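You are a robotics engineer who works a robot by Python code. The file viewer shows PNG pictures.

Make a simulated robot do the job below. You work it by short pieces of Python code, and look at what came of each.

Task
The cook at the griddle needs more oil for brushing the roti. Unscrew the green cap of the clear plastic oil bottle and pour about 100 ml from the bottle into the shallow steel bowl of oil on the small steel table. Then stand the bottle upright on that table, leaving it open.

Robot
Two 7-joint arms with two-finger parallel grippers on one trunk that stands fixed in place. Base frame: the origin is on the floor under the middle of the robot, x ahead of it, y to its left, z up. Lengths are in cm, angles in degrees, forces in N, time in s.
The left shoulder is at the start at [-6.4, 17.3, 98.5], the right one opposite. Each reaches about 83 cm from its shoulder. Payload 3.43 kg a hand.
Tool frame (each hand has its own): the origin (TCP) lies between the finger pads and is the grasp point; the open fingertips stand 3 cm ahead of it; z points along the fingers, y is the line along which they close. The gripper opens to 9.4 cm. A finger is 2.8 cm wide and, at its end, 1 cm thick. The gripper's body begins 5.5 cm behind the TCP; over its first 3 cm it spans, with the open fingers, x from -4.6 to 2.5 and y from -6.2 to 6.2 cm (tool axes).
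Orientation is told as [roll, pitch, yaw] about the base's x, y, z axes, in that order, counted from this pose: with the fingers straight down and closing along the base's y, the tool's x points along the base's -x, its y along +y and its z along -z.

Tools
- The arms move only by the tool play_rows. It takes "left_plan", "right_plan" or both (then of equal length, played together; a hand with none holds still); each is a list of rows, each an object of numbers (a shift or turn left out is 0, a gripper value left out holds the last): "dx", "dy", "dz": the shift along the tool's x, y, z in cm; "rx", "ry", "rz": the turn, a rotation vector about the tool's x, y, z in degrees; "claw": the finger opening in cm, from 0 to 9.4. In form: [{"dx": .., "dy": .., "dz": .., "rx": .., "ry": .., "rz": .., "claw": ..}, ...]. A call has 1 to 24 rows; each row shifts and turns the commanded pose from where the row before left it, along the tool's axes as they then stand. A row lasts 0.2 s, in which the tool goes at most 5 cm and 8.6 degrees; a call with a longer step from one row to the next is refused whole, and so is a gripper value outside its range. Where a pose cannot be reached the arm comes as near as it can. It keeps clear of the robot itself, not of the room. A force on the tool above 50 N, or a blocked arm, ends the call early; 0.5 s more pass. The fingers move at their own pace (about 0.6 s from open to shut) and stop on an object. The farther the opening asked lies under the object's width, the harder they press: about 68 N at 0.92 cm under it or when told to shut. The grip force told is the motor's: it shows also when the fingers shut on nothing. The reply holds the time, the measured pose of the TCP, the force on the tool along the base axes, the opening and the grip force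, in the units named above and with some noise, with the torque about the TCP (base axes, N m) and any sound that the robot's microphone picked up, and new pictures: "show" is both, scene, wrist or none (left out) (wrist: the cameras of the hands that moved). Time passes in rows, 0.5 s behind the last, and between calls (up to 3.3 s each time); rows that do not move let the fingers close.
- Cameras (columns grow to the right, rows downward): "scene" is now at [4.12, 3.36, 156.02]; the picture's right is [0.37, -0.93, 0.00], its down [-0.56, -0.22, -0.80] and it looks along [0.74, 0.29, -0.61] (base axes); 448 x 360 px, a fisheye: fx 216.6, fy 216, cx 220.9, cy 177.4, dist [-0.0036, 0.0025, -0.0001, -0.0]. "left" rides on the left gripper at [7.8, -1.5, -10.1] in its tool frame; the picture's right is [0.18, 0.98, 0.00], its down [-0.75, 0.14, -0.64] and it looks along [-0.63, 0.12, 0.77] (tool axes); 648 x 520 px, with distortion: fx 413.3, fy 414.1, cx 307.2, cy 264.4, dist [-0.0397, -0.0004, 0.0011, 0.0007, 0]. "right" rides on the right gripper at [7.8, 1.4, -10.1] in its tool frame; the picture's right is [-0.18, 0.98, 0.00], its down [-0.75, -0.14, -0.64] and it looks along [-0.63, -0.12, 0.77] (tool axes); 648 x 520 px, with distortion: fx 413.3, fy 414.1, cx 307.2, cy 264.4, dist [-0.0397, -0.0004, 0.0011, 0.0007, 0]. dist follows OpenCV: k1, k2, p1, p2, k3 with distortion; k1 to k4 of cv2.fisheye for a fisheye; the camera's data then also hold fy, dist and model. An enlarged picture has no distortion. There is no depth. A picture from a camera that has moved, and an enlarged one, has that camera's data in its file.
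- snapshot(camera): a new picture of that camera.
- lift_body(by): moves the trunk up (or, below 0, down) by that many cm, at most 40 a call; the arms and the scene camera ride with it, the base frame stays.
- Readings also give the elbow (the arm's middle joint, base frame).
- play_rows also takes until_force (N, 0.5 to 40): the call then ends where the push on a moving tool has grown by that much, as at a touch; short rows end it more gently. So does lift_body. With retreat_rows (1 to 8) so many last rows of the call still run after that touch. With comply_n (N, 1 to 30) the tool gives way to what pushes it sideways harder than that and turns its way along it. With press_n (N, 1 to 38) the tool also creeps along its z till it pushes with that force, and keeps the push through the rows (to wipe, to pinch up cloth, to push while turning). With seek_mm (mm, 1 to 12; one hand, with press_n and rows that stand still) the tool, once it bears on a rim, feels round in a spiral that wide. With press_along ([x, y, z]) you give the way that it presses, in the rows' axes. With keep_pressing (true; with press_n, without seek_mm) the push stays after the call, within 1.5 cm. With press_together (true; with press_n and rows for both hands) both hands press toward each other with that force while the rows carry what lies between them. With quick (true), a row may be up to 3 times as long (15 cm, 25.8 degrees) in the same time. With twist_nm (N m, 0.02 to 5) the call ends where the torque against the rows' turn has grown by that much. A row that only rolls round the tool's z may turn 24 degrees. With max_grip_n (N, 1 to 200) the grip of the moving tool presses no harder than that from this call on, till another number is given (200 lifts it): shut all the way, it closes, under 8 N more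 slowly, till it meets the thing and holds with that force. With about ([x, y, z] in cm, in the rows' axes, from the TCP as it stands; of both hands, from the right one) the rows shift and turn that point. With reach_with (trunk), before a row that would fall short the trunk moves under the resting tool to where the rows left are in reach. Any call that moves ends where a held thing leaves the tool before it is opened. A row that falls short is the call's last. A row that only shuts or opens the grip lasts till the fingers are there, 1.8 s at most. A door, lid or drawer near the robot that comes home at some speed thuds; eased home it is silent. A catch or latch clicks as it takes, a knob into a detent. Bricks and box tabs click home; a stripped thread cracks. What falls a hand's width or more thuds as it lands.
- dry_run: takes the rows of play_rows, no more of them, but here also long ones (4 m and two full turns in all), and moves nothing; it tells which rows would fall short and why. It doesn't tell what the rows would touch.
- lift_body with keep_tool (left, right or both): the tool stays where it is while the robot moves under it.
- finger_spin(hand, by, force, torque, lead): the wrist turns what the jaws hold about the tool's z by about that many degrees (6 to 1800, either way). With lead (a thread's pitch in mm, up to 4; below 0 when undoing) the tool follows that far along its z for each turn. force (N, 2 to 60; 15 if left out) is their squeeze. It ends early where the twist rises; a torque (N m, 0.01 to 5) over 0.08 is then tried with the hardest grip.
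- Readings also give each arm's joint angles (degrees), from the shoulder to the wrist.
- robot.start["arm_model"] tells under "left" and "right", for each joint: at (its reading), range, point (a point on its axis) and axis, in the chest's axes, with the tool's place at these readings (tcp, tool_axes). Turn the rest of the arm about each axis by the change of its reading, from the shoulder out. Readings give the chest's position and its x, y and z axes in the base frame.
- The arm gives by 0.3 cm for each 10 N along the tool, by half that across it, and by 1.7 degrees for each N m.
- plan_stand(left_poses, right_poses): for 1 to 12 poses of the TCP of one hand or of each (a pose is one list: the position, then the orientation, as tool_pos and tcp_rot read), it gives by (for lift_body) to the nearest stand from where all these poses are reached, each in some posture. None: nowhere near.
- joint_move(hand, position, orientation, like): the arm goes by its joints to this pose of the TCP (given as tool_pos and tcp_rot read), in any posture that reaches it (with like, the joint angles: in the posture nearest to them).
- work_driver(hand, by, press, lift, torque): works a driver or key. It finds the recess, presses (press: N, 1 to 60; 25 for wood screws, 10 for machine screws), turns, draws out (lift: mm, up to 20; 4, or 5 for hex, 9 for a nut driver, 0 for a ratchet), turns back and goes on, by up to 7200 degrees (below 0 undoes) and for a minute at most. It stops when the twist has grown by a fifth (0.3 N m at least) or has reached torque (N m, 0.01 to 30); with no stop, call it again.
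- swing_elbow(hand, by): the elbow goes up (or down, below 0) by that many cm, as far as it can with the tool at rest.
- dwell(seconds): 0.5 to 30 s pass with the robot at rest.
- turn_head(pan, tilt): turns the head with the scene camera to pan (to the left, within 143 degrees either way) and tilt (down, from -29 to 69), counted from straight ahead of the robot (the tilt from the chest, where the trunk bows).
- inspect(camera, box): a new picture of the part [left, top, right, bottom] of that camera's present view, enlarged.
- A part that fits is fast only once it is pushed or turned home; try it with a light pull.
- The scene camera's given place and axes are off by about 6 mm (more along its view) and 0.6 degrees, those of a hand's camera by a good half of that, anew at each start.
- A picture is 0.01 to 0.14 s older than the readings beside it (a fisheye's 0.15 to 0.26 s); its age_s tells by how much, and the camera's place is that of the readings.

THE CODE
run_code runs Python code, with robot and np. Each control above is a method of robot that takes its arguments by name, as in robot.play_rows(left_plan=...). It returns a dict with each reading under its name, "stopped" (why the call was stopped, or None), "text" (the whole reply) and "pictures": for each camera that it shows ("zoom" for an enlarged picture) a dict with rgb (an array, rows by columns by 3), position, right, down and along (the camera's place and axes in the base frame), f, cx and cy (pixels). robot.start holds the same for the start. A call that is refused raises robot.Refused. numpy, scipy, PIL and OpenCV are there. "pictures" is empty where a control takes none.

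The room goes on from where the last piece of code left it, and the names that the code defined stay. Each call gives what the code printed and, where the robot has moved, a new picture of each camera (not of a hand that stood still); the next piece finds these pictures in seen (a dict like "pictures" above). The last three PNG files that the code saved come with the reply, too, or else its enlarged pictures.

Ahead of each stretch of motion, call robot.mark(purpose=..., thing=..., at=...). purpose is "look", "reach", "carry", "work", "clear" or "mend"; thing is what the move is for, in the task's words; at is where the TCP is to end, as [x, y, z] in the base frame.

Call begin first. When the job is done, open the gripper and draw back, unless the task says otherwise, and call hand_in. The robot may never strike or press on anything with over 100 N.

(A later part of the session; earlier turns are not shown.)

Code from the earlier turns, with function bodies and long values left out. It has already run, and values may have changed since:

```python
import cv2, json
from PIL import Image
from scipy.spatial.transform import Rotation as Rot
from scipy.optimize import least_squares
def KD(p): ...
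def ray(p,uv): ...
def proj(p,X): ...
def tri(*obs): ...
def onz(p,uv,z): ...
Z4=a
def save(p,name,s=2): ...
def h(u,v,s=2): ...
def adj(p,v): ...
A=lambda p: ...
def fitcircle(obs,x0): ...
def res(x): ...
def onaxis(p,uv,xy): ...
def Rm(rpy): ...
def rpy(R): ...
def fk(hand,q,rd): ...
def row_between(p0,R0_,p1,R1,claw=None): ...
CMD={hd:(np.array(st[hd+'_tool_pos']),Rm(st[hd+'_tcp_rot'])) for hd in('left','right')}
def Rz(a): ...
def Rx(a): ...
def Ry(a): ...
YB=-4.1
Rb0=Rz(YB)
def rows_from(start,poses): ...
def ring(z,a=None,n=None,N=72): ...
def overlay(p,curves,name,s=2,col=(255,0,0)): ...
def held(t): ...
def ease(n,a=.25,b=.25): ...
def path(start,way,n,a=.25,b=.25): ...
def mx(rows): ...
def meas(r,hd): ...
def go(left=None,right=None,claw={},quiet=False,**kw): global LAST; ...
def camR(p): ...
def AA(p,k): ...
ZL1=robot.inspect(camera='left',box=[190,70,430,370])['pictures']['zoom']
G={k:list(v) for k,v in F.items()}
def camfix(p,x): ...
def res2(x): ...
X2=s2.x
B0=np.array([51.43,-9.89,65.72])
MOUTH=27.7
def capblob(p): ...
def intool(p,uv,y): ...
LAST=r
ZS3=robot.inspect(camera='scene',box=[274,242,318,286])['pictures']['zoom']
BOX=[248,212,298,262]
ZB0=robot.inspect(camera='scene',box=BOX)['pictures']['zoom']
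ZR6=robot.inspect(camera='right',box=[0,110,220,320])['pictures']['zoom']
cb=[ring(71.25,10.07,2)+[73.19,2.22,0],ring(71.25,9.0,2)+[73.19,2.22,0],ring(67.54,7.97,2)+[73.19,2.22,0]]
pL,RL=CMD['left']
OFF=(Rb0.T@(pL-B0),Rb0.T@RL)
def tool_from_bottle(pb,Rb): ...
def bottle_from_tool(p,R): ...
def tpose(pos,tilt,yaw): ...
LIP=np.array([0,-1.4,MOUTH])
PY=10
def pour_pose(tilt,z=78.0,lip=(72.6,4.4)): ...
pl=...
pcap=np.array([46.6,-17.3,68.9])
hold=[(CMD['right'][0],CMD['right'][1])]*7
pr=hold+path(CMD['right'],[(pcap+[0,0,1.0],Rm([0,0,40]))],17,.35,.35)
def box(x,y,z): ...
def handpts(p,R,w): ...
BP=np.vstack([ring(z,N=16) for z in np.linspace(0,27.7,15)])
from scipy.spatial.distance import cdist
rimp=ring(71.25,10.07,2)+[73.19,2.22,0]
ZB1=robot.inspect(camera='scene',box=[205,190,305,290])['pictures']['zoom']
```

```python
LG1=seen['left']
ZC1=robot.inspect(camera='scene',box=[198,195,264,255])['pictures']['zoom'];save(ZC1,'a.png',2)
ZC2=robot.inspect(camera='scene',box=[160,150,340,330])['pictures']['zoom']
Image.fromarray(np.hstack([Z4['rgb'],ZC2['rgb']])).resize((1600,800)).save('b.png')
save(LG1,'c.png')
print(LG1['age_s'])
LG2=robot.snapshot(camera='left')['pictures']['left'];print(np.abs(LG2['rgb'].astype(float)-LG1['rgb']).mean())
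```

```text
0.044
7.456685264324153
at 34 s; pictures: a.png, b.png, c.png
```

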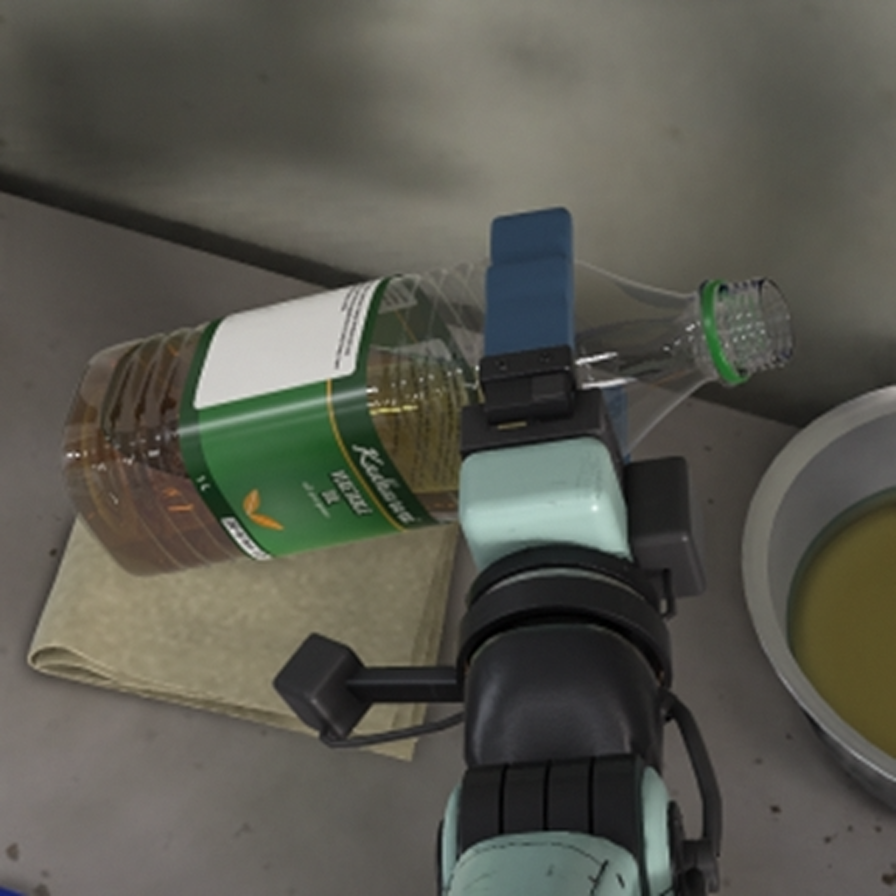

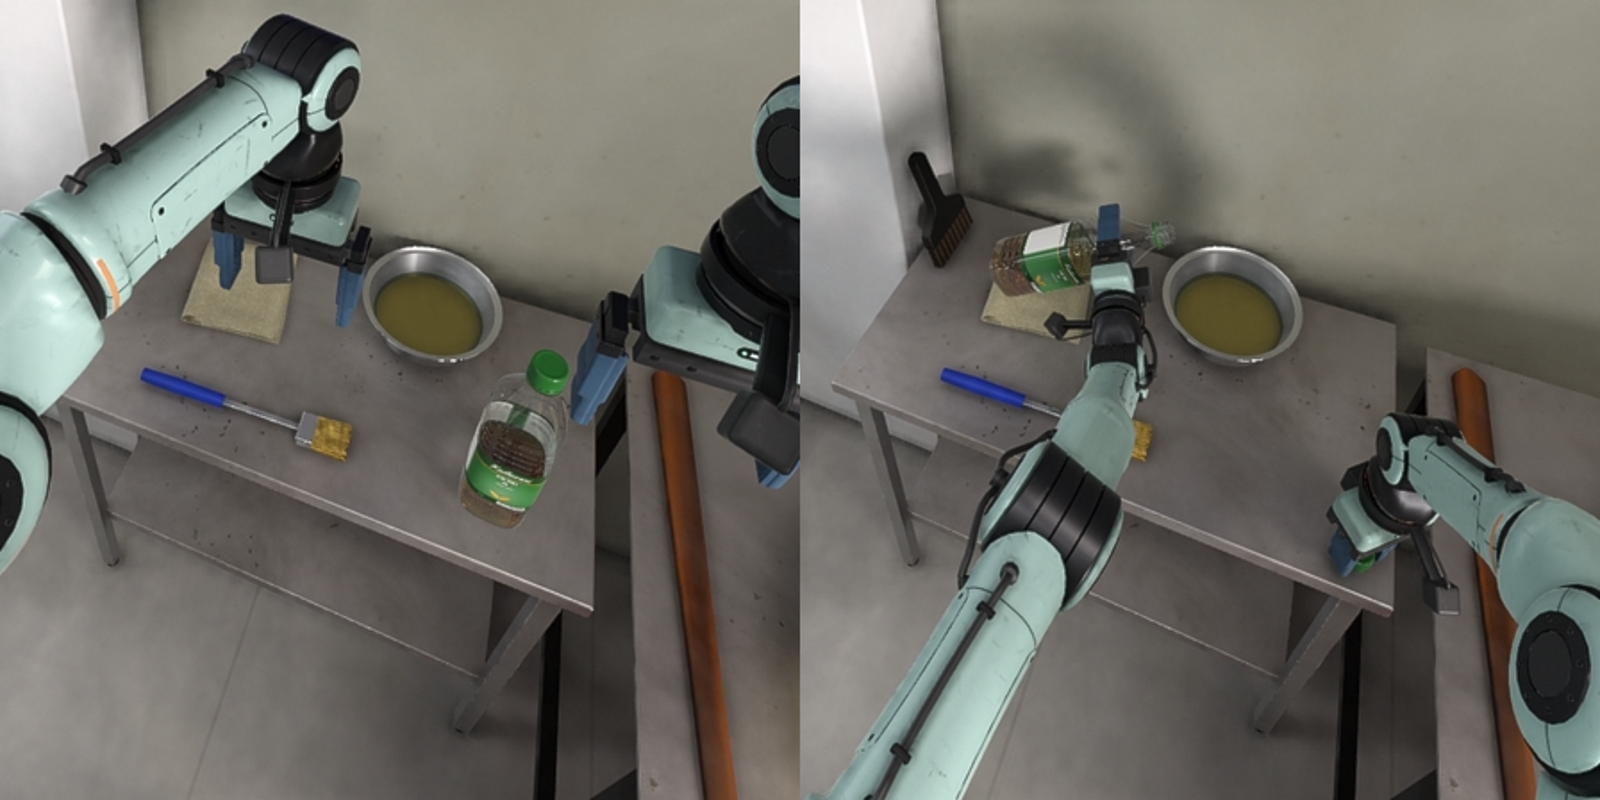

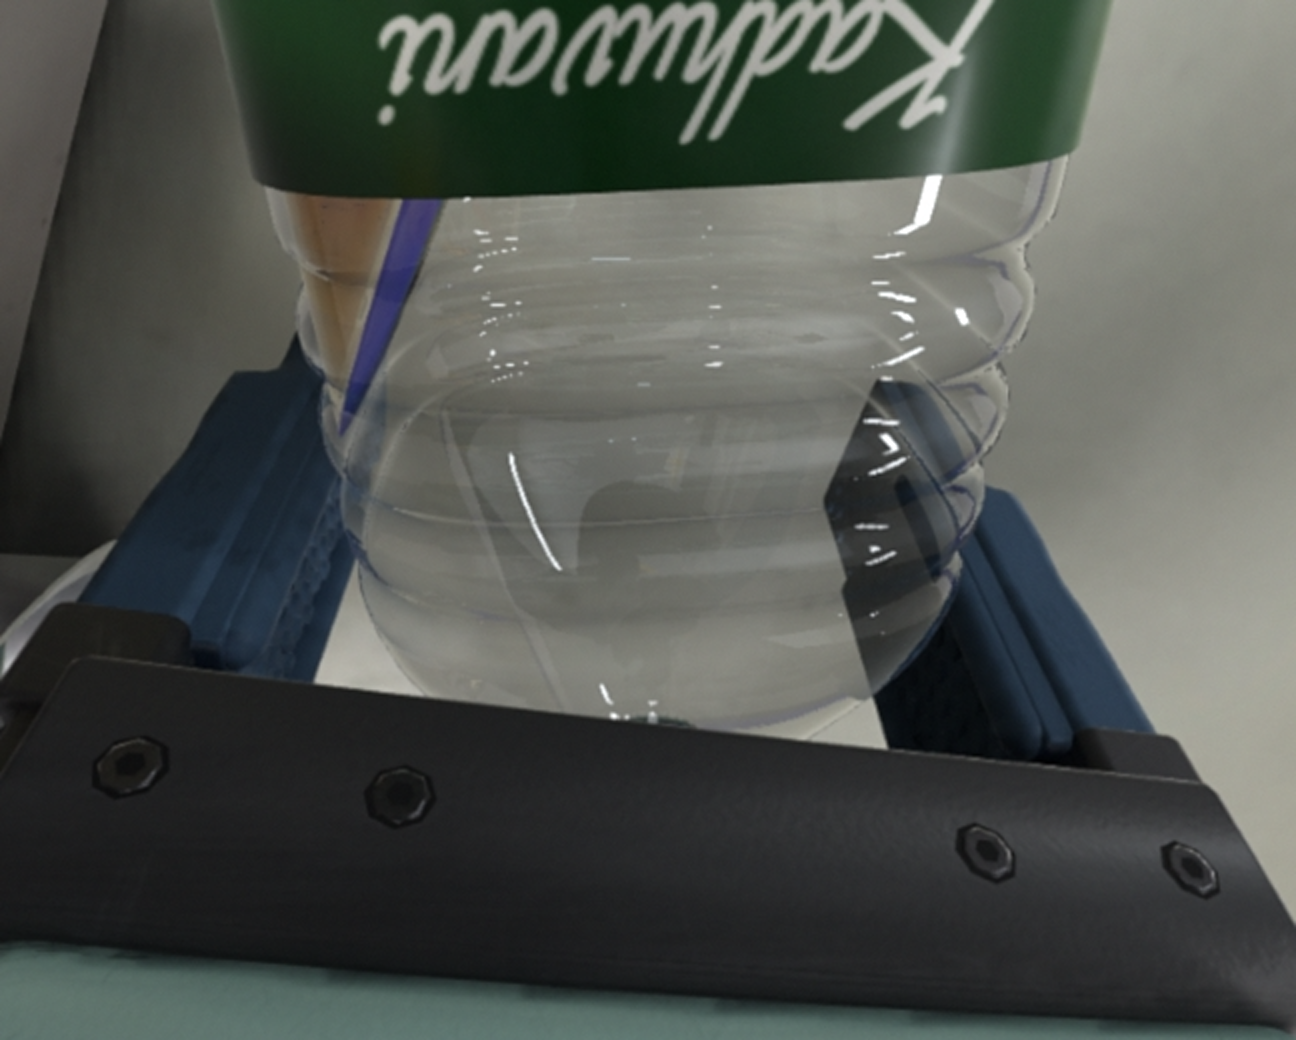

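```python
from scipy.optimize import brentq
PB={n:Rb0.T@(X2[42+3*i:45+3*i]-B0) for i,n in enumerate(G)}
def onbottle(p,uv):
    o,d=ray(p,uv);o=Rb0.T@(o-B0);d=Rb0.T@d
    f=lambda t:(abs((o+t*d)[:2]/4.1)**3).sum()-1
    tm=-(o[:2]@d[:2])/(d[:2]@d[:2]);return o+brentq(f,0,tm)*d
for n,u in{'k1':(767,241),'k2':(808,249),'ht':(666,226),'dt':(685,230),'idot':(488,169)}.items(): PB[n]=onbottle(camfix(ZL1,X2),h(*u))
PB['mouth']=np.array([0,0,27.6])
def fitpose(obs,x0=None,tool=None):
    pb,Rb=x0
    def r(x):
        Rr=Rot.from_rotvec(x[3:]).as_matrix()@Rb;out=[]
        for p,uv,n,w in obs:
            X=Rr@PB[n]+pb+x[:3];O,d=ray(p,uv);out+=list(np.cross(X-O,d)/w)
        return out
    s=least_squares(r,np.zeros(6));return pb+s.x[:3],Rot.from_rotvec(s.x[3:]).as_matrix()@Rb,np.abs(s.fun).max()
sc,lc=AA(ZC1,'s'),AA(LG1,'l')
obs=[(sc,h(*u),n,.1) for n,u in{'logo':(251,519),'logoL':(252,489),'logoR':(281,528),'idot':(421,519),'mouth':(771,324)}.items()]+[(lc,h(*u),n,.03) for n,u in{'k1':(848,125),'k2':(902,124),'ht':(686,139),'dt':(716,136),'idot':(386,115)}.items()]
tl=meas(LAST,'left')
pb1,Rb1,e=fitpose(obs,bottle_from_tool(*tl))
print(pb1,Rb1,e,'tilt',np.degrees(np.arccos(Rb1[2,2])))
print('TCP in bottle',Rb1.T@(tl[0]-pb1),'rel turn',np.degrees(Rot.from_matrix(bottle_from_tool(*tl)[1].T@Rb1).as_rotvec()))
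PROF=np.array([[0,3.6,3],[.8,4.09,3],[17.6,4.09,3],[18.8,3.95,2.9],[20,3.5,2.7],[21.4,2.9,2.5],[22.8,2.2,2.3],[24,1.6,2.1],[24.9,1.4,2],[27.6,1.4,2]])
cur=[ring(z)@Rb1.T+pb1 for z in(0,.8,12.18,17.6,18.8,20,21.4,22.8,24,27.6)]
print('lowest',np.vstack(cur)[np.argmin(np.vstack(cur)[:,2])],'lip',pb1+Rb1@LIP)
overlay(sc,cur,'a.png');overlay(lc,cur[2:],'b.png')
overlay(camfix(ZL1,X2),[ring(z)@Rb0.T+B0 for z in(12.18,17.6,18.8,20,21.4,22.8,24)],'c.png')
```

```text
[65.08 35.51 71.1 ] [[ 0.97  0.11  0.24]
 [ 0.16  0.49 -0.86]
 [-0.21  0.87  0.45]] 4.504997562813742 tilt 63.09218913823404
TCP in bottle [-0.19  0.02 19.22] rel turn [-11.07   3.9  -11.19]
lowest [66.64 33.19 67.65] lip [71.5  11.02 82.42]
at 34 s; pictures: a.png, b.png, c.png
```

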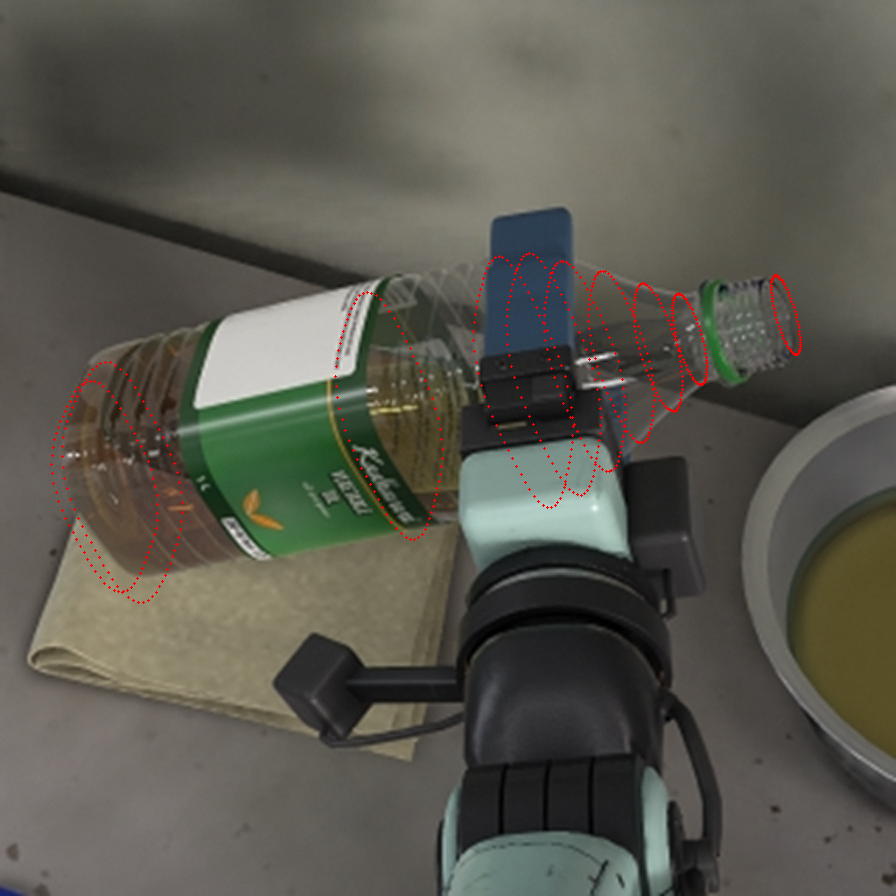

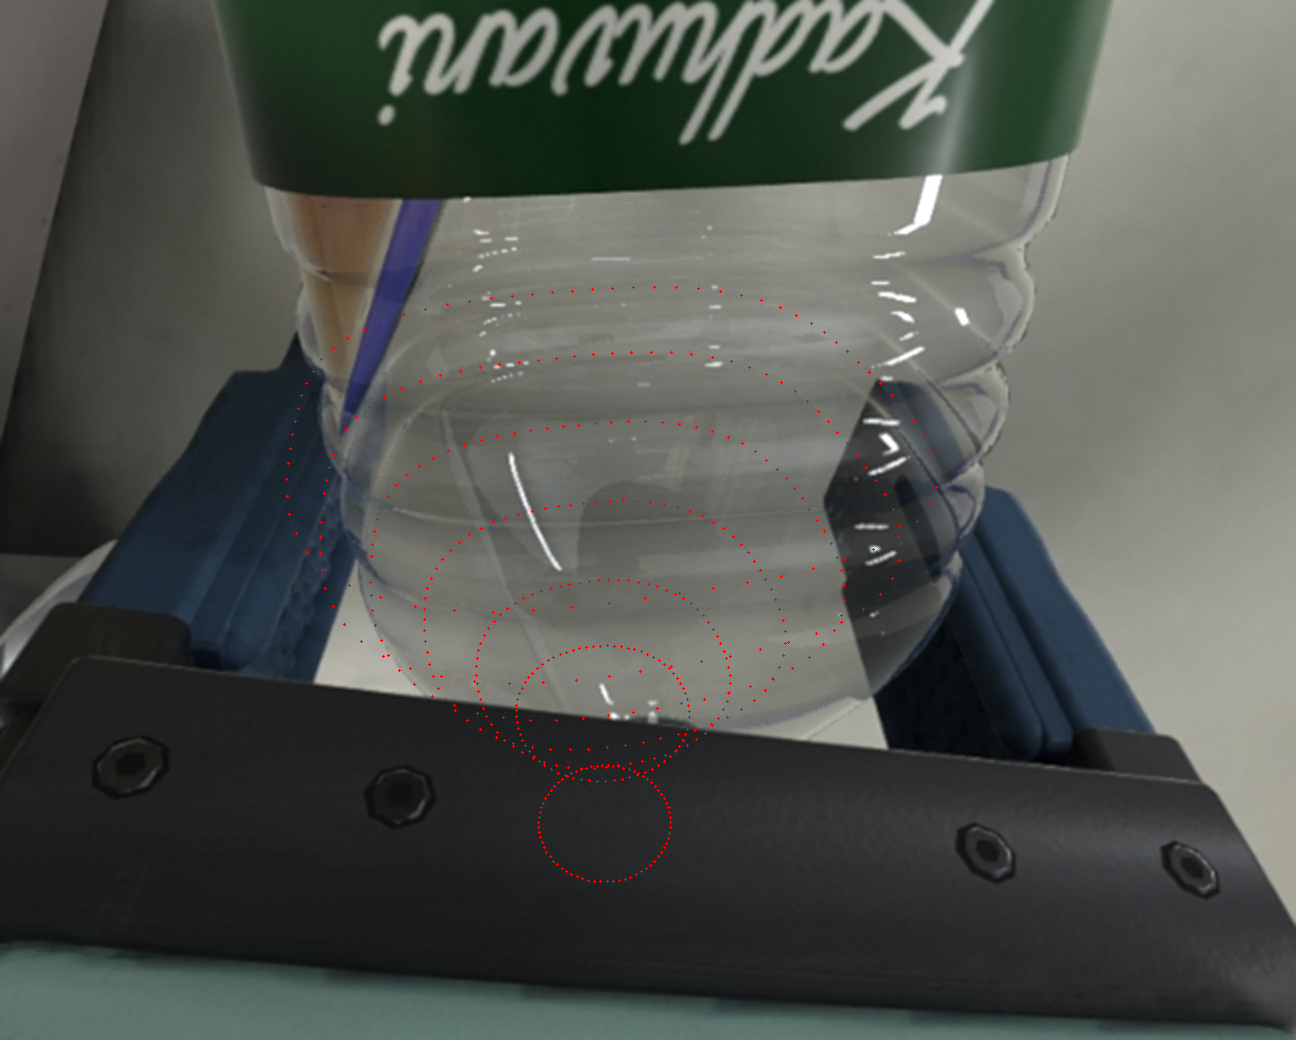

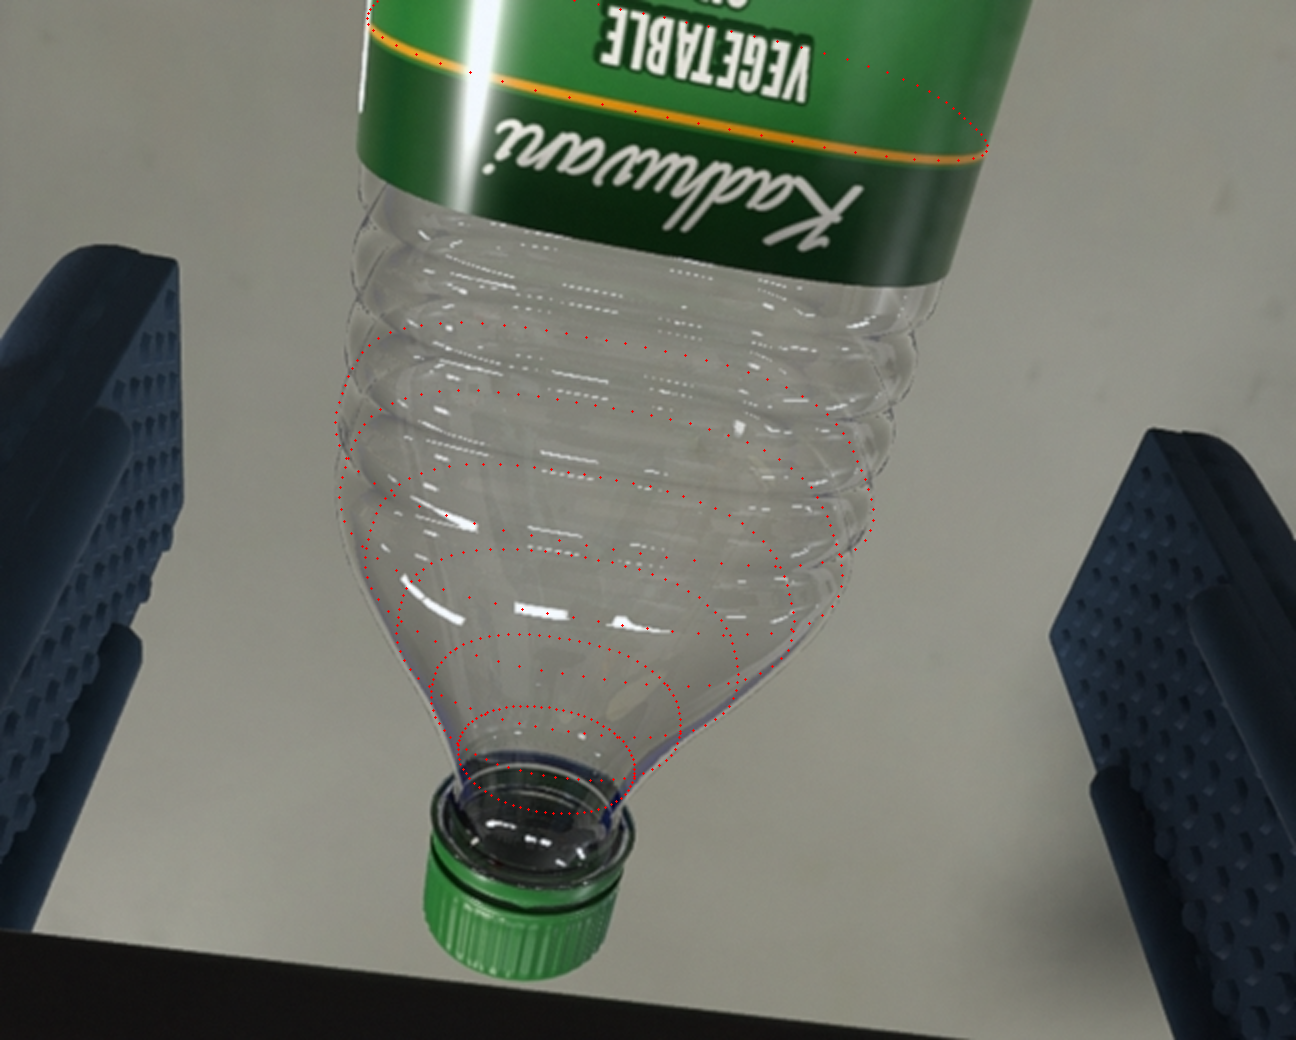

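```python
def shift(a,b,box=(170,5,500,110)):
    f=lambda p:cv2.cvtColor(np.ascontiguousarray(p['rgb']),cv2.COLOR_RGB2GRAY).astype(np.float32)[box[1]:box[3],box[0]:box[2]]
    w=cv2.createHanningWindow((box[2]-box[0],box[3]-box[1]),cv2.CV_32F)
    return cv2.phaseCorrelate(f(a),f(b),w)
print(shift(LG1,LG2))
robot.mark(purpose='carry',thing='green cap',at=[46.9,-17.4,68.8])
p0,R0r=CMD['right']
r=go(right=[(p0-[0,0,d],R0r) for d in(.3,.55,.75,.9,1.05,1.2,1.35,1.5)],until_force=3)
LG3=robot.snapshot(camera='left')['pictures']['left'];print(shift(LG1,LG3))
```

```text
((-0.055218695376083815, 0.05122338531628401), 0.9630264386228082)
right err [ 0.12 -0.25  0.62] [0.08 0.06 0.3 ]
t: 35.6
left_tool_pos: [69.44, 18.95, 79.89]
left_tcp_rot: [87.7, -16.0, -71.9]
left_wrist_force: [-0.4, 0.0, -5.4]
left_wrist_torque: [-0.5, -0.1, -0.05]
left_grip_width: 8.16
left_grasp_force: 25.5
left_joint angles: [-16.4, 81.3, -39.9, 49.4, -138.1, 40.4, 93.1]
left_elbow: [25.27, 11.54, 98.21]
right_tool_pos: [46.72, -17.55, 69.02]
right_tcp_rot: [0.1, 0.0, 40.3]
right_wrist_force: [-0.3, -0.1, 0.7]
right_wrist_torque: [-0.01, 0.01, 0.01]
right_grip_width: 3.51
right_grasp_force: 66.4
right_joint angles: [-2.6, 55.4, -5.2, 73.8, -22.5, 43.7, -26.6]
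right_elbow: [24.04, -21.67, 108.54]
right joints allow a turn about the tool's z of: [240.0, -160.0]
trunk travel left (down, up): [-26.3, 7.2]
chest position: [-9.38, 0.07, 99.0]
chest axes: [[0.9878, 0.0, -0.1557], [0.0, 1.0, -0.0002], [0.1557, 0.0002, 0.9878]]
head pan, tilt: [21.5, 37.3]
stopped in row 6 (right hand): the force on the tool changed by as much as was asked; the commanded pose now lies on the row's line, as far along as the tool got
((0.055333581749465566, -0.18725801354302973), 0.9634034448199802)
at 36 s; pictures: scene, right
```

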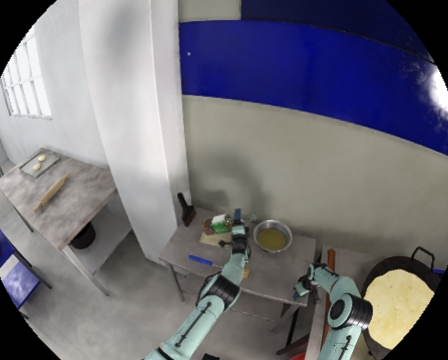

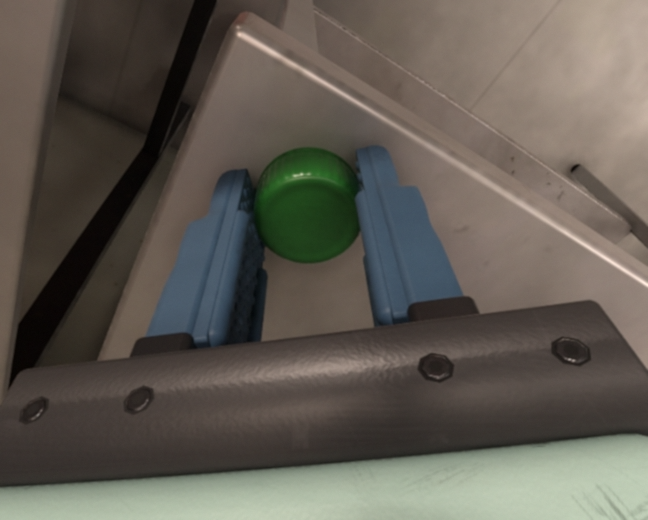

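```python
prest=np.array([49,-15,90.]);Rrest=Rm([0,-38,58])
robot.mark(purpose='clear',thing='green cap',at=[float(v) for v in prest])
p0,R0r=CMD['right']
pr=[(p0,R0r)]*2+path((p0,R0r),[(p0+[0,0,5],R0r),(prest,Rrest)],12,.3,.35)
d=robot.dry_run(right_plan=rows_from(CMD['right'],pr));print(d['text'],mx(rows_from(CMD['right'],pr)))
if 'every row' in d['text']:
    r=go(right=pr,claw={'right':[6,6,6,6]+[9.4]*10})
    LG3=robot.snapshot(camera='left')['pictures']['left'];print(shift(LG1,LG3))
    ZR7=robot.inspect(camera='right',box=[270,150,470,310])['pictures']['zoom']
    overlay(AA(ZR7,'r'),cur,'a.png')
```

```text
every row is in reach (np.float64(2.4837012686696083), np.float64(7.783958664338374))
right err [ 0.06  0.2  -0.03] [-0.04 -0.25  0.02]
t: 39.1
left_tool_pos: [69.46, 18.95, 79.89]
left_tcp_rot: [87.6, -16.1, -71.9]
left_wrist_force: [1.3, -0.1, -4.1]
left_wrist_torque: [-0.48, -0.1, 0.03]
left_grip_width: 8.16
left_grasp_force: 25.9
left_joint angles: [-16.4, 81.3, -39.9, 49.4, -138.1, 40.4, 93.1]
left_elbow: [25.27, 11.54, 98.21]
right_tool_pos: [49.06, -14.8, 89.97]
right_tcp_rot: [-0.3, -38.1, 58.2]
right_wrist_force: [0.4, 0.7, -0.5]
right_wrist_torque: [-0.04, 0.03, -0.02]
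right_grip_width: 9.39
right_grasp_force: 0.0
right_joint angles: [20.6, 30.7, 25.4, 86.7, 3.2, 38.1, -69.2]
right_elbow: [15.28, -31.38, 117.88]
right joints allow a turn about the tool's z of: [270.0, -140.0]
trunk travel left (down, up): [-26.3, 7.2]
chest position: [-9.36, 0.06, 99.0]
chest axes: [[0.9878, 0.0, -0.1559], [0.0, 1.0, -0.0001], [0.1559, 0.0001, 0.9878]]
head pan, tilt: [21.5, 37.3]
((-0.07756495325219248, -0.6133451598644513), 1.0165377420653041)
at 39 s; pictures: scene, right, a.png
```

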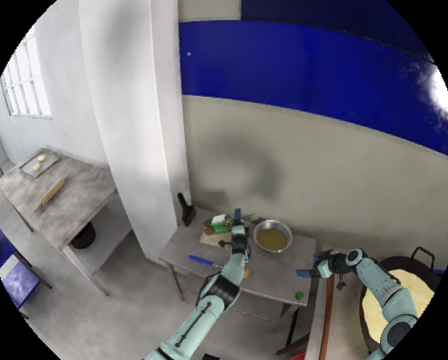

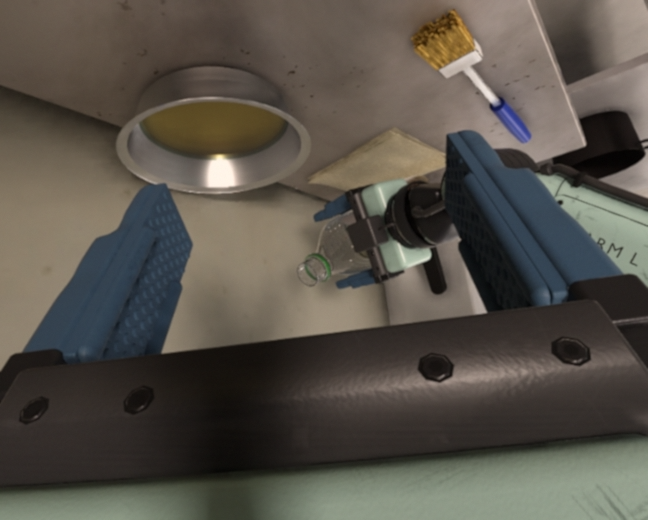

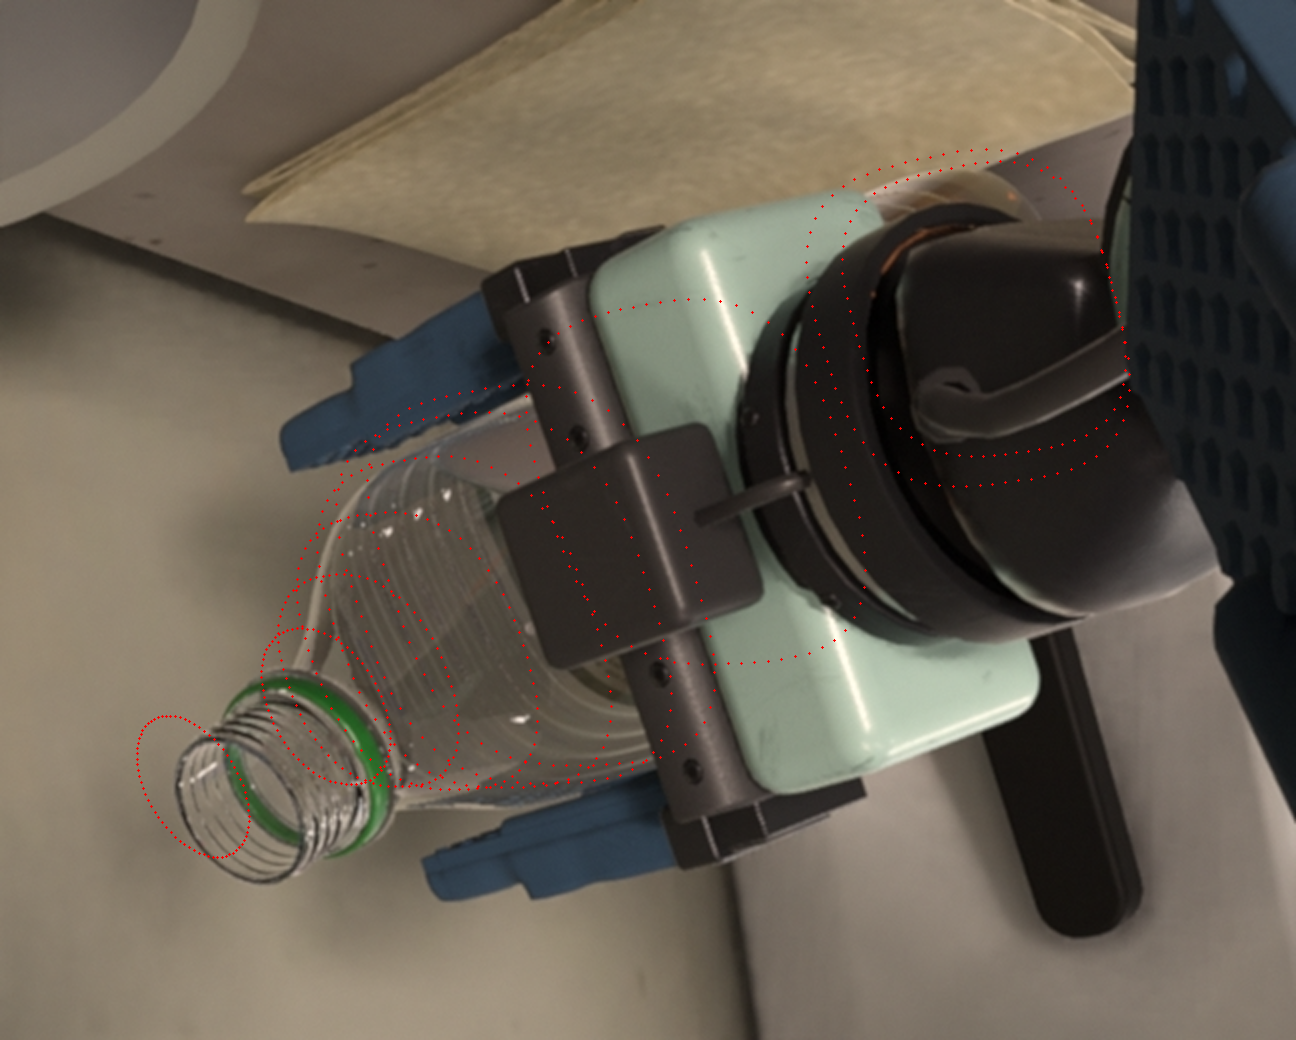

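```python
def fitpose2(obs,sil,x0,free_mouth=False):
    pb,Rb=x0
    def r(x):
        Rr=Rot.from_rotvec(x[3:6]).as_matrix()@Rb;out=[];c=pb+x[:3]
        for p,uv,n,w in obs:
            X=Rr@(PB[n]+(np.array([0,0,x[6]]) if n=='mouth' else 0))+c;O,d=ray(p,uv);out+=list(np.cross(X-O,d)/w)
        for p,uv,w in sil:
            O,d=ray(p,uv);O=Rr.T@(O-c);d=Rr.T@d;n=np.array([-d[1],d[0]]);n/=np.linalg.norm(n)
            out.append((abs(n@O[:2])-4.1*(abs(n)**1.5).sum()**(1/1.5))/w)
        out.append(x[6]/(1 if free_mouth else .01))
        return out
    s=least_squares(r,np.zeros(7));return pb+s.x[:3],Rot.from_rotvec(s.x[3:6]).as_matrix()@Rb,s.fun,s.x[6]
rc=AA(ZR7,'r')
sil=[(lc,h(*u),.03) for u in[(216,5),(250,170),(1112,5),(1082,140)]]+[(sc,h(*u),.1) for u in[(225,317),(385,277),(280,558),(425,526)]]
pb1,Rb1,e,dm=fitpose2(obs+[(rc,h(242,808),'mouth',.1)],sil,(pb1,Rb1),True)
print(pb1,Rb1,e,dm,'tilt',np.degrees(np.arccos(Rb1[2,2])))
print('TCP in bottle',Rb1.T@(tl[0]-pb1),'rel turn',np.degrees(Rot.from_matrix(bottle_from_tool(*tl)[1].T@Rb1).as_rotvec()))
PROF=np.array([[0,3.6,3],[.8,4.09,3],[18.7,4.09,3],[19.4,3.95,2.9],[20.2,3.6,2.7],[21.4,2.95,2.5],[22.8,2.2,2.3],[24,1.6,2.1],[24.9,1.4,2],[27.6,1.4,2]])
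cur=[ring(z)@Rb1.T+pb1 for z in(0,.8,12.18,18.7,20.2,21.4,22.8,24,27.6+dm)]
print('lowest',np.vstack(cur)[np.argmin(np.vstack(cur)[:,2])],'lip',pb1+Rb1@LIP)
t=np.linspace(0,1,20)[:,None]
fing=[(np.array(a)*(1-t)+np.array(b)*t)@tl[1].T+tl[0] for y in(-4.08,4.08) for a,b in[([1.4,y,3],[-1.4,y,3]),([1.4,y,3],[1.4,y,-2]),([-1.4,y,3],[-1.4,y,-2])]]
overlay(sc,cur+fing,'a.png');overlay(lc,cur[2:]+fing,'b.png');overlay(rc,cur+fing,'c.png')
```

```text
[65.68 35.69 71.52] [[ 0.98 -0.04  0.2 ]
 [ 0.19  0.47 -0.86]
 [-0.06  0.88  0.46]] [-0.7   3.26  0.51  0.36  2.17  0.95  0.67  1.41  0.91  0.03  1.35  0.35 -1.96  3.59 -1.36 -0.14  0.7  -0.01 -0.43  3.43 -1.07  0.15 -1.08 -0.2   0.02 -0.33
  0.15 -0.12 -2.33 -0.64 -0.06  0.16  0.46 -3.52 -2.36 -1.41 -0.05 -2.25 -2.31  1.23  0.73 -0.57] -0.5681821963055892 tilt 62.317120507801285
TCP in bottle [-0.04 -0.58 19.06] rel turn [-11.4    2.5   -2.45]
lowest [67.07 33.32 68.24] lip [71.24 11.14 83.15]
at 39 s; pictures: a.png, b.png, c.png
```

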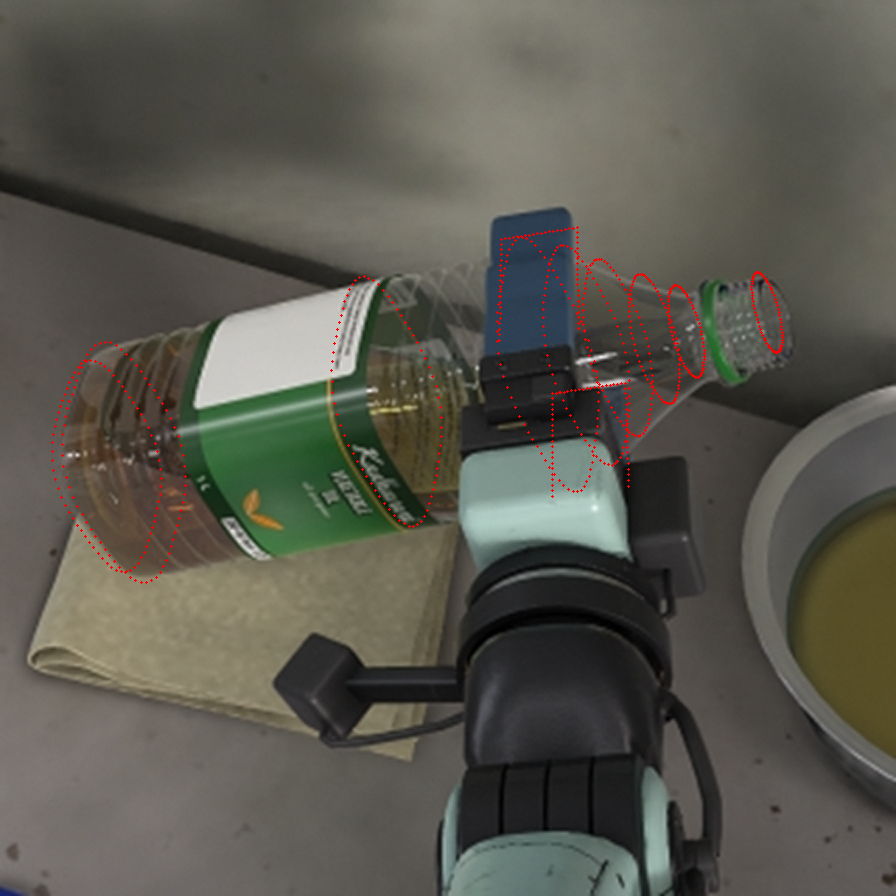

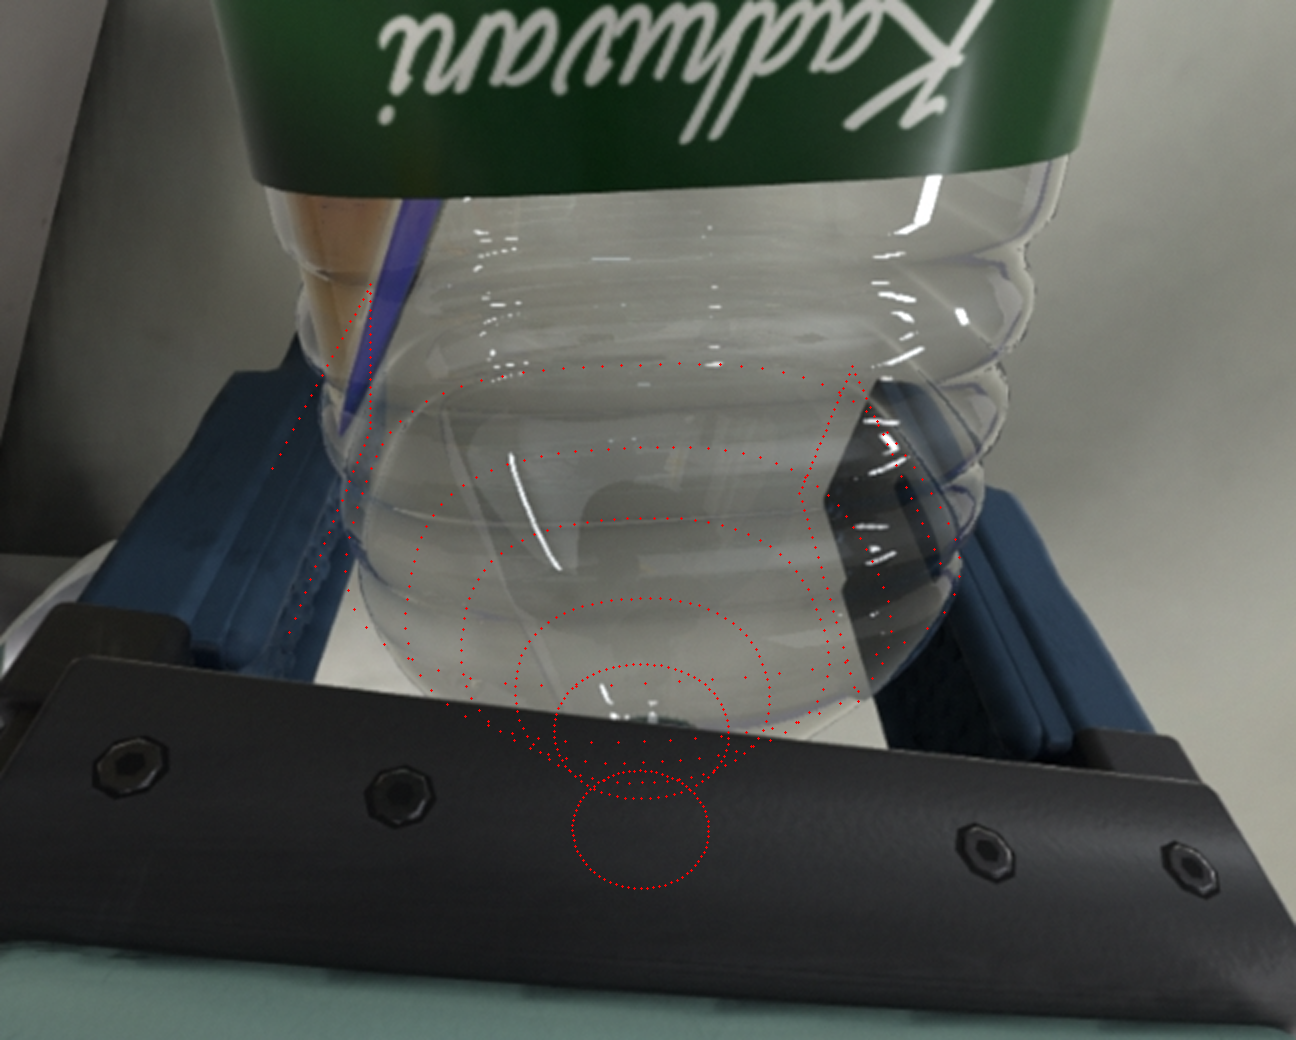

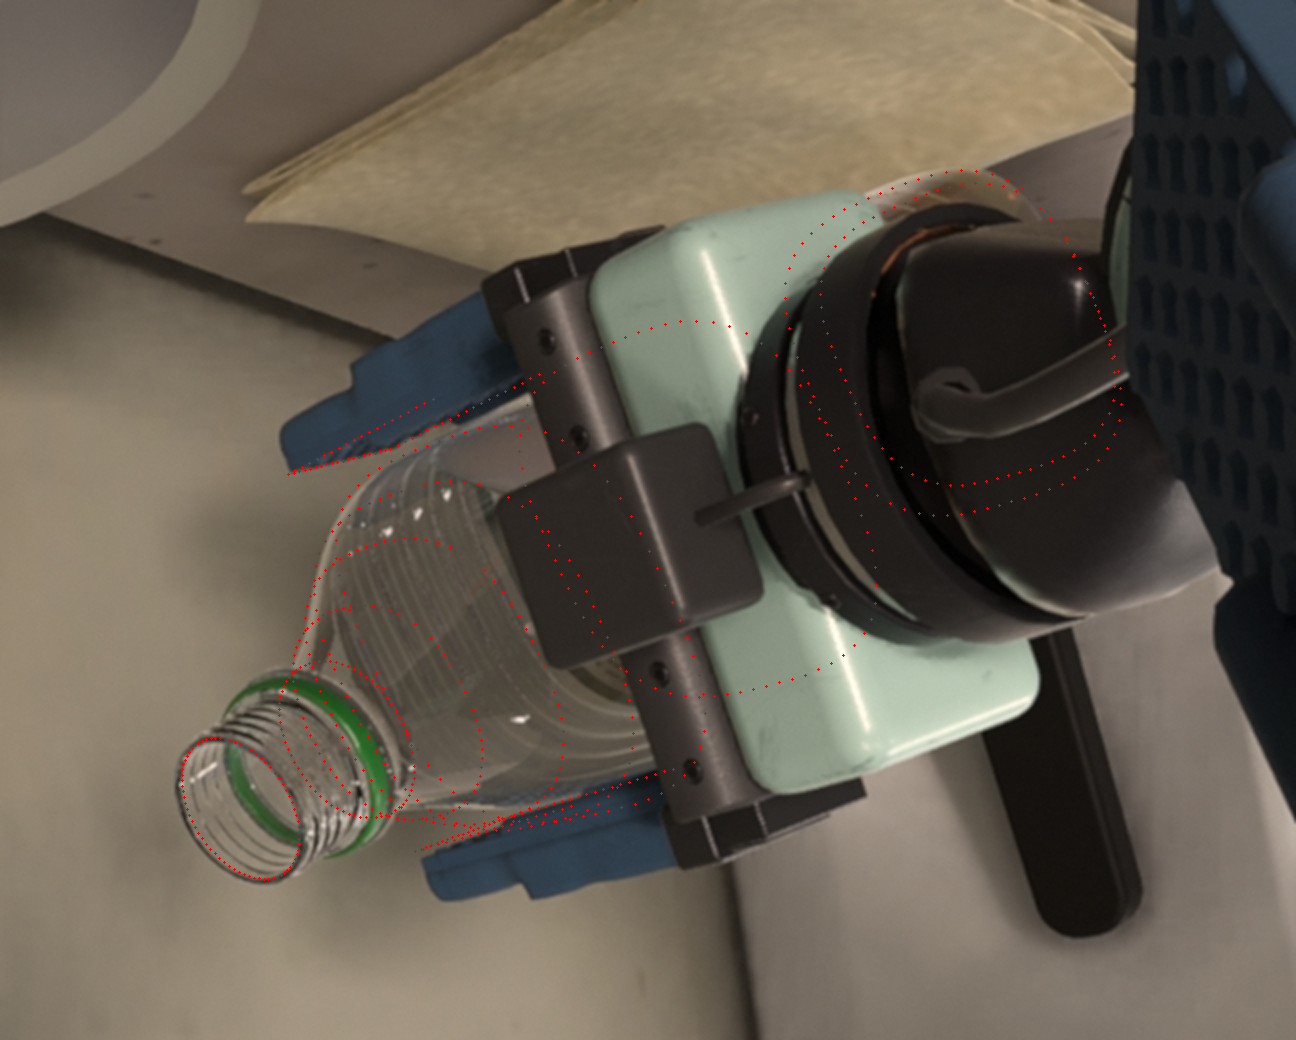

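```python
robot.mark(purpose='mend',thing='oil bottle',at=[float(v) for v in CMD['left'][0]])
r=go(left=[CMD['left']],claw={'left':7.5},max_grip_n=200)
LG4=robot.snapshot(camera='left')['pictures']['left'];print(shift(LG1,LG4))
```

```text
left err [-0.1  -0.22 -0.13] [-0.25  0.24 -0.2 ]
t: 39.5
left_tool_pos: [69.49, 18.94, 79.87]
left_tcp_rot: [87.4, -16.0, -71.8]
left_wrist_force: [0.9, 0.6, -4.5]
left_mean force: [-0.14, -0.1, -4.7]
left_wrist_torque: [-0.46, -0.09, 0.01]
left_grip_width: 8.08
left_grasp_force: 40.1
left_joint angles: [-16.4, 81.2, -39.9, 49.3, -137.9, 40.1, 92.8]
left_elbow: [25.27, 11.54, 98.21]
right_tool_pos: [49.06, -14.8, 89.96]
right_tcp_rot: [-0.2, -38.1, 58.1]
right_wrist_force: [0.3, -0.6, -0.1]
right_mean force: [0.6, -0.11, 0.16]
right_wrist_torque: [-0.02, 0.04, -0.03]
right_grip_width: 9.39
right_grasp_force: 0.0
right_joint angles: [20.6, 30.7, 25.4, 86.6, 3.2, 38.1, -69.2]
right_elbow: [15.28, -31.38, 117.88]
left joints allow a turn about the tool's z of: [300.0, -100.0]
trunk travel left (down, up): [-26.3, 7.2]
chest position: [-9.36, 0.06, 99.0]
chest axes: [[0.9878, 0.0, -0.1559], [0.0, 1.0, -0.0001], [0.1559, 0.0001, 0.9878]]
head pan, tilt: [21.5, 37.3]
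((-0.2043172722498241, -1.371037381078807), 1.0133598669075672)
at 40 s; pictures: scene
```

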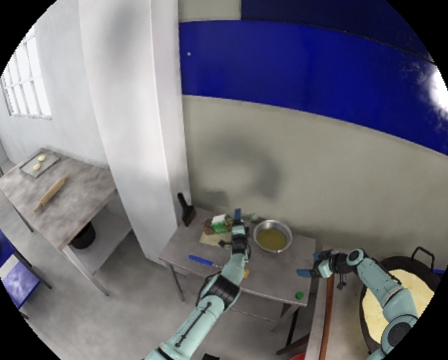

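```python
from scipy.ndimage import gaussian_filter1d as gf
import time
RBOX=[110,75,320,200]
ZZ=np.arange(66.5,72.0,.01)
PH={'s':np.radians(np.arange(-70,41,1.)),'r':np.radians(np.arange(-15,96,1.))}
def unwarp(p,k):
    ph=PH[k];rr=7.97+.32*(ZZ-67.54)
    X=np.stack([73.19+rr[:,None]*np.cos(ph),2.22+rr[:,None]*np.sin(ph),ZZ[:,None]+0*ph],-1)
    q=AA(p,k);C=(X-q['position'])@camR(q)
    u=(C[...,0]/C[...,2]*q['f']+q['cx']).astype(np.float32);v=(C[...,1]/C[...,2]*q['f']+q['cy']).astype(np.float32)
    return cv2.remap(np.ascontiguousarray(p['rgb']),u,v,cv2.INTER_CUBIC)
def shot(k): return robot.inspect(camera={'s':'scene','r':'right'}[k],box=BOX if k=='s' else RBOX)['pictures']['zoom']
t0=time.time();Q0={k:shot(k) for k in 'sr'};print(time.time()-t0)
U0={k:unwarp(Q0[k],k) for k in 'sr'}
Image.fromarray(np.hstack([U0['s'],U0['r']])[::-1]).resize((1110,550)).save('a.png');save(Q0['r'],'b.png',1.5)
tl=meas(LAST,'left');MOUTH=27.3;LIP=np.array([0,-1.35,MOUTH])
OFF=(Rb1.T@(CMD['left'][0]-pb1),Rb1.T@CMD['left'][1])
PY=14
def pour_pose(tilt,z=79.6,lip=(72.4,4.6)):
    Rb=Rz(PY)@Rx(tilt)@Rz(-3);return tool_from_bottle(np.array([*lip,z])-Rb@LIP,Rb)
BP=np.vstack([ring(z,N=16) for z in np.linspace(0,27.3,15)])
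for tlt in(75,82,87,92):
    a=pour_pose(tlt);pb,Rb=bottle_from_tool(*a);Lp=np.vstack([handpts(*a,8.1),BP@Rb.T+pb])
    print(tlt,a[0],rpy(a[1]),'rim %.1f low %.1f'%(cdist(Lp,rimp).min(),Lp[:,2].min()),'other hand',cdist(Lp,handpts(*CMD['right'],9.4)).min())
print(robot.dry_run(left_plan=rows_from(CMD['left'],[pour_pose(t) for t in(75,82,87,92,96)]))['text'])
g=np.arange(-4.15,4.2,.1);zz=np.arange(.25,MOUTH,.1)
GX,GY,GZ=np.meshgrid(g,g,zz,indexing='ij')
aa=np.interp(GZ,PROF[:,0],PROF[:,1])-.08;nn=np.interp(GZ,PROF[:,0],PROF[:,2])
ins=(abs(GX/aa)**nn+abs(GY/aa)**nn)<1;IY,IZ=GY[ins],GZ[ins]
def held(t):
    t=np.radians(t);return ((IZ*np.cos(t)-IY*np.sin(t))<(MOUTH*np.cos(t)-1.3*np.sin(t))).sum()*.001
print('now',(IZ<9.28).sum()*.001,[(t,round(held(t))) for t in range(80,92,1)])
```

```text
2.009334087371826
75 [70.57 12.67 78.38] [ 89.55  -3.27 -70.7 ] rim 0.5 low 70.4 other hand 9.591106154914744
82 [70.55 12.76 79.4 ] [ 90.2   3.7 -70.7] rim 1.0 low 72.1 other hand 9.131739450402979
87 [70.55 12.74 80.13] [ 90.67   8.68 -70.65] rim 1.2 low 72.3 other hand 8.83219522479037
92 [70.57 12.67 80.85] [ 91.15  13.66 -70.55] rim 1.6 low 72.7 other hand 8.562063138490869
every row is in reach
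now 513.908 [(80, 867), (81, 819), (82, 770), (83, 721), (84, 671), (85, 621), (86, 571), (87, 522), (88, 472), (89, 423), (90, 374), (91, 325)]
at 40 s; pictures: scene, a.png, b.png
```

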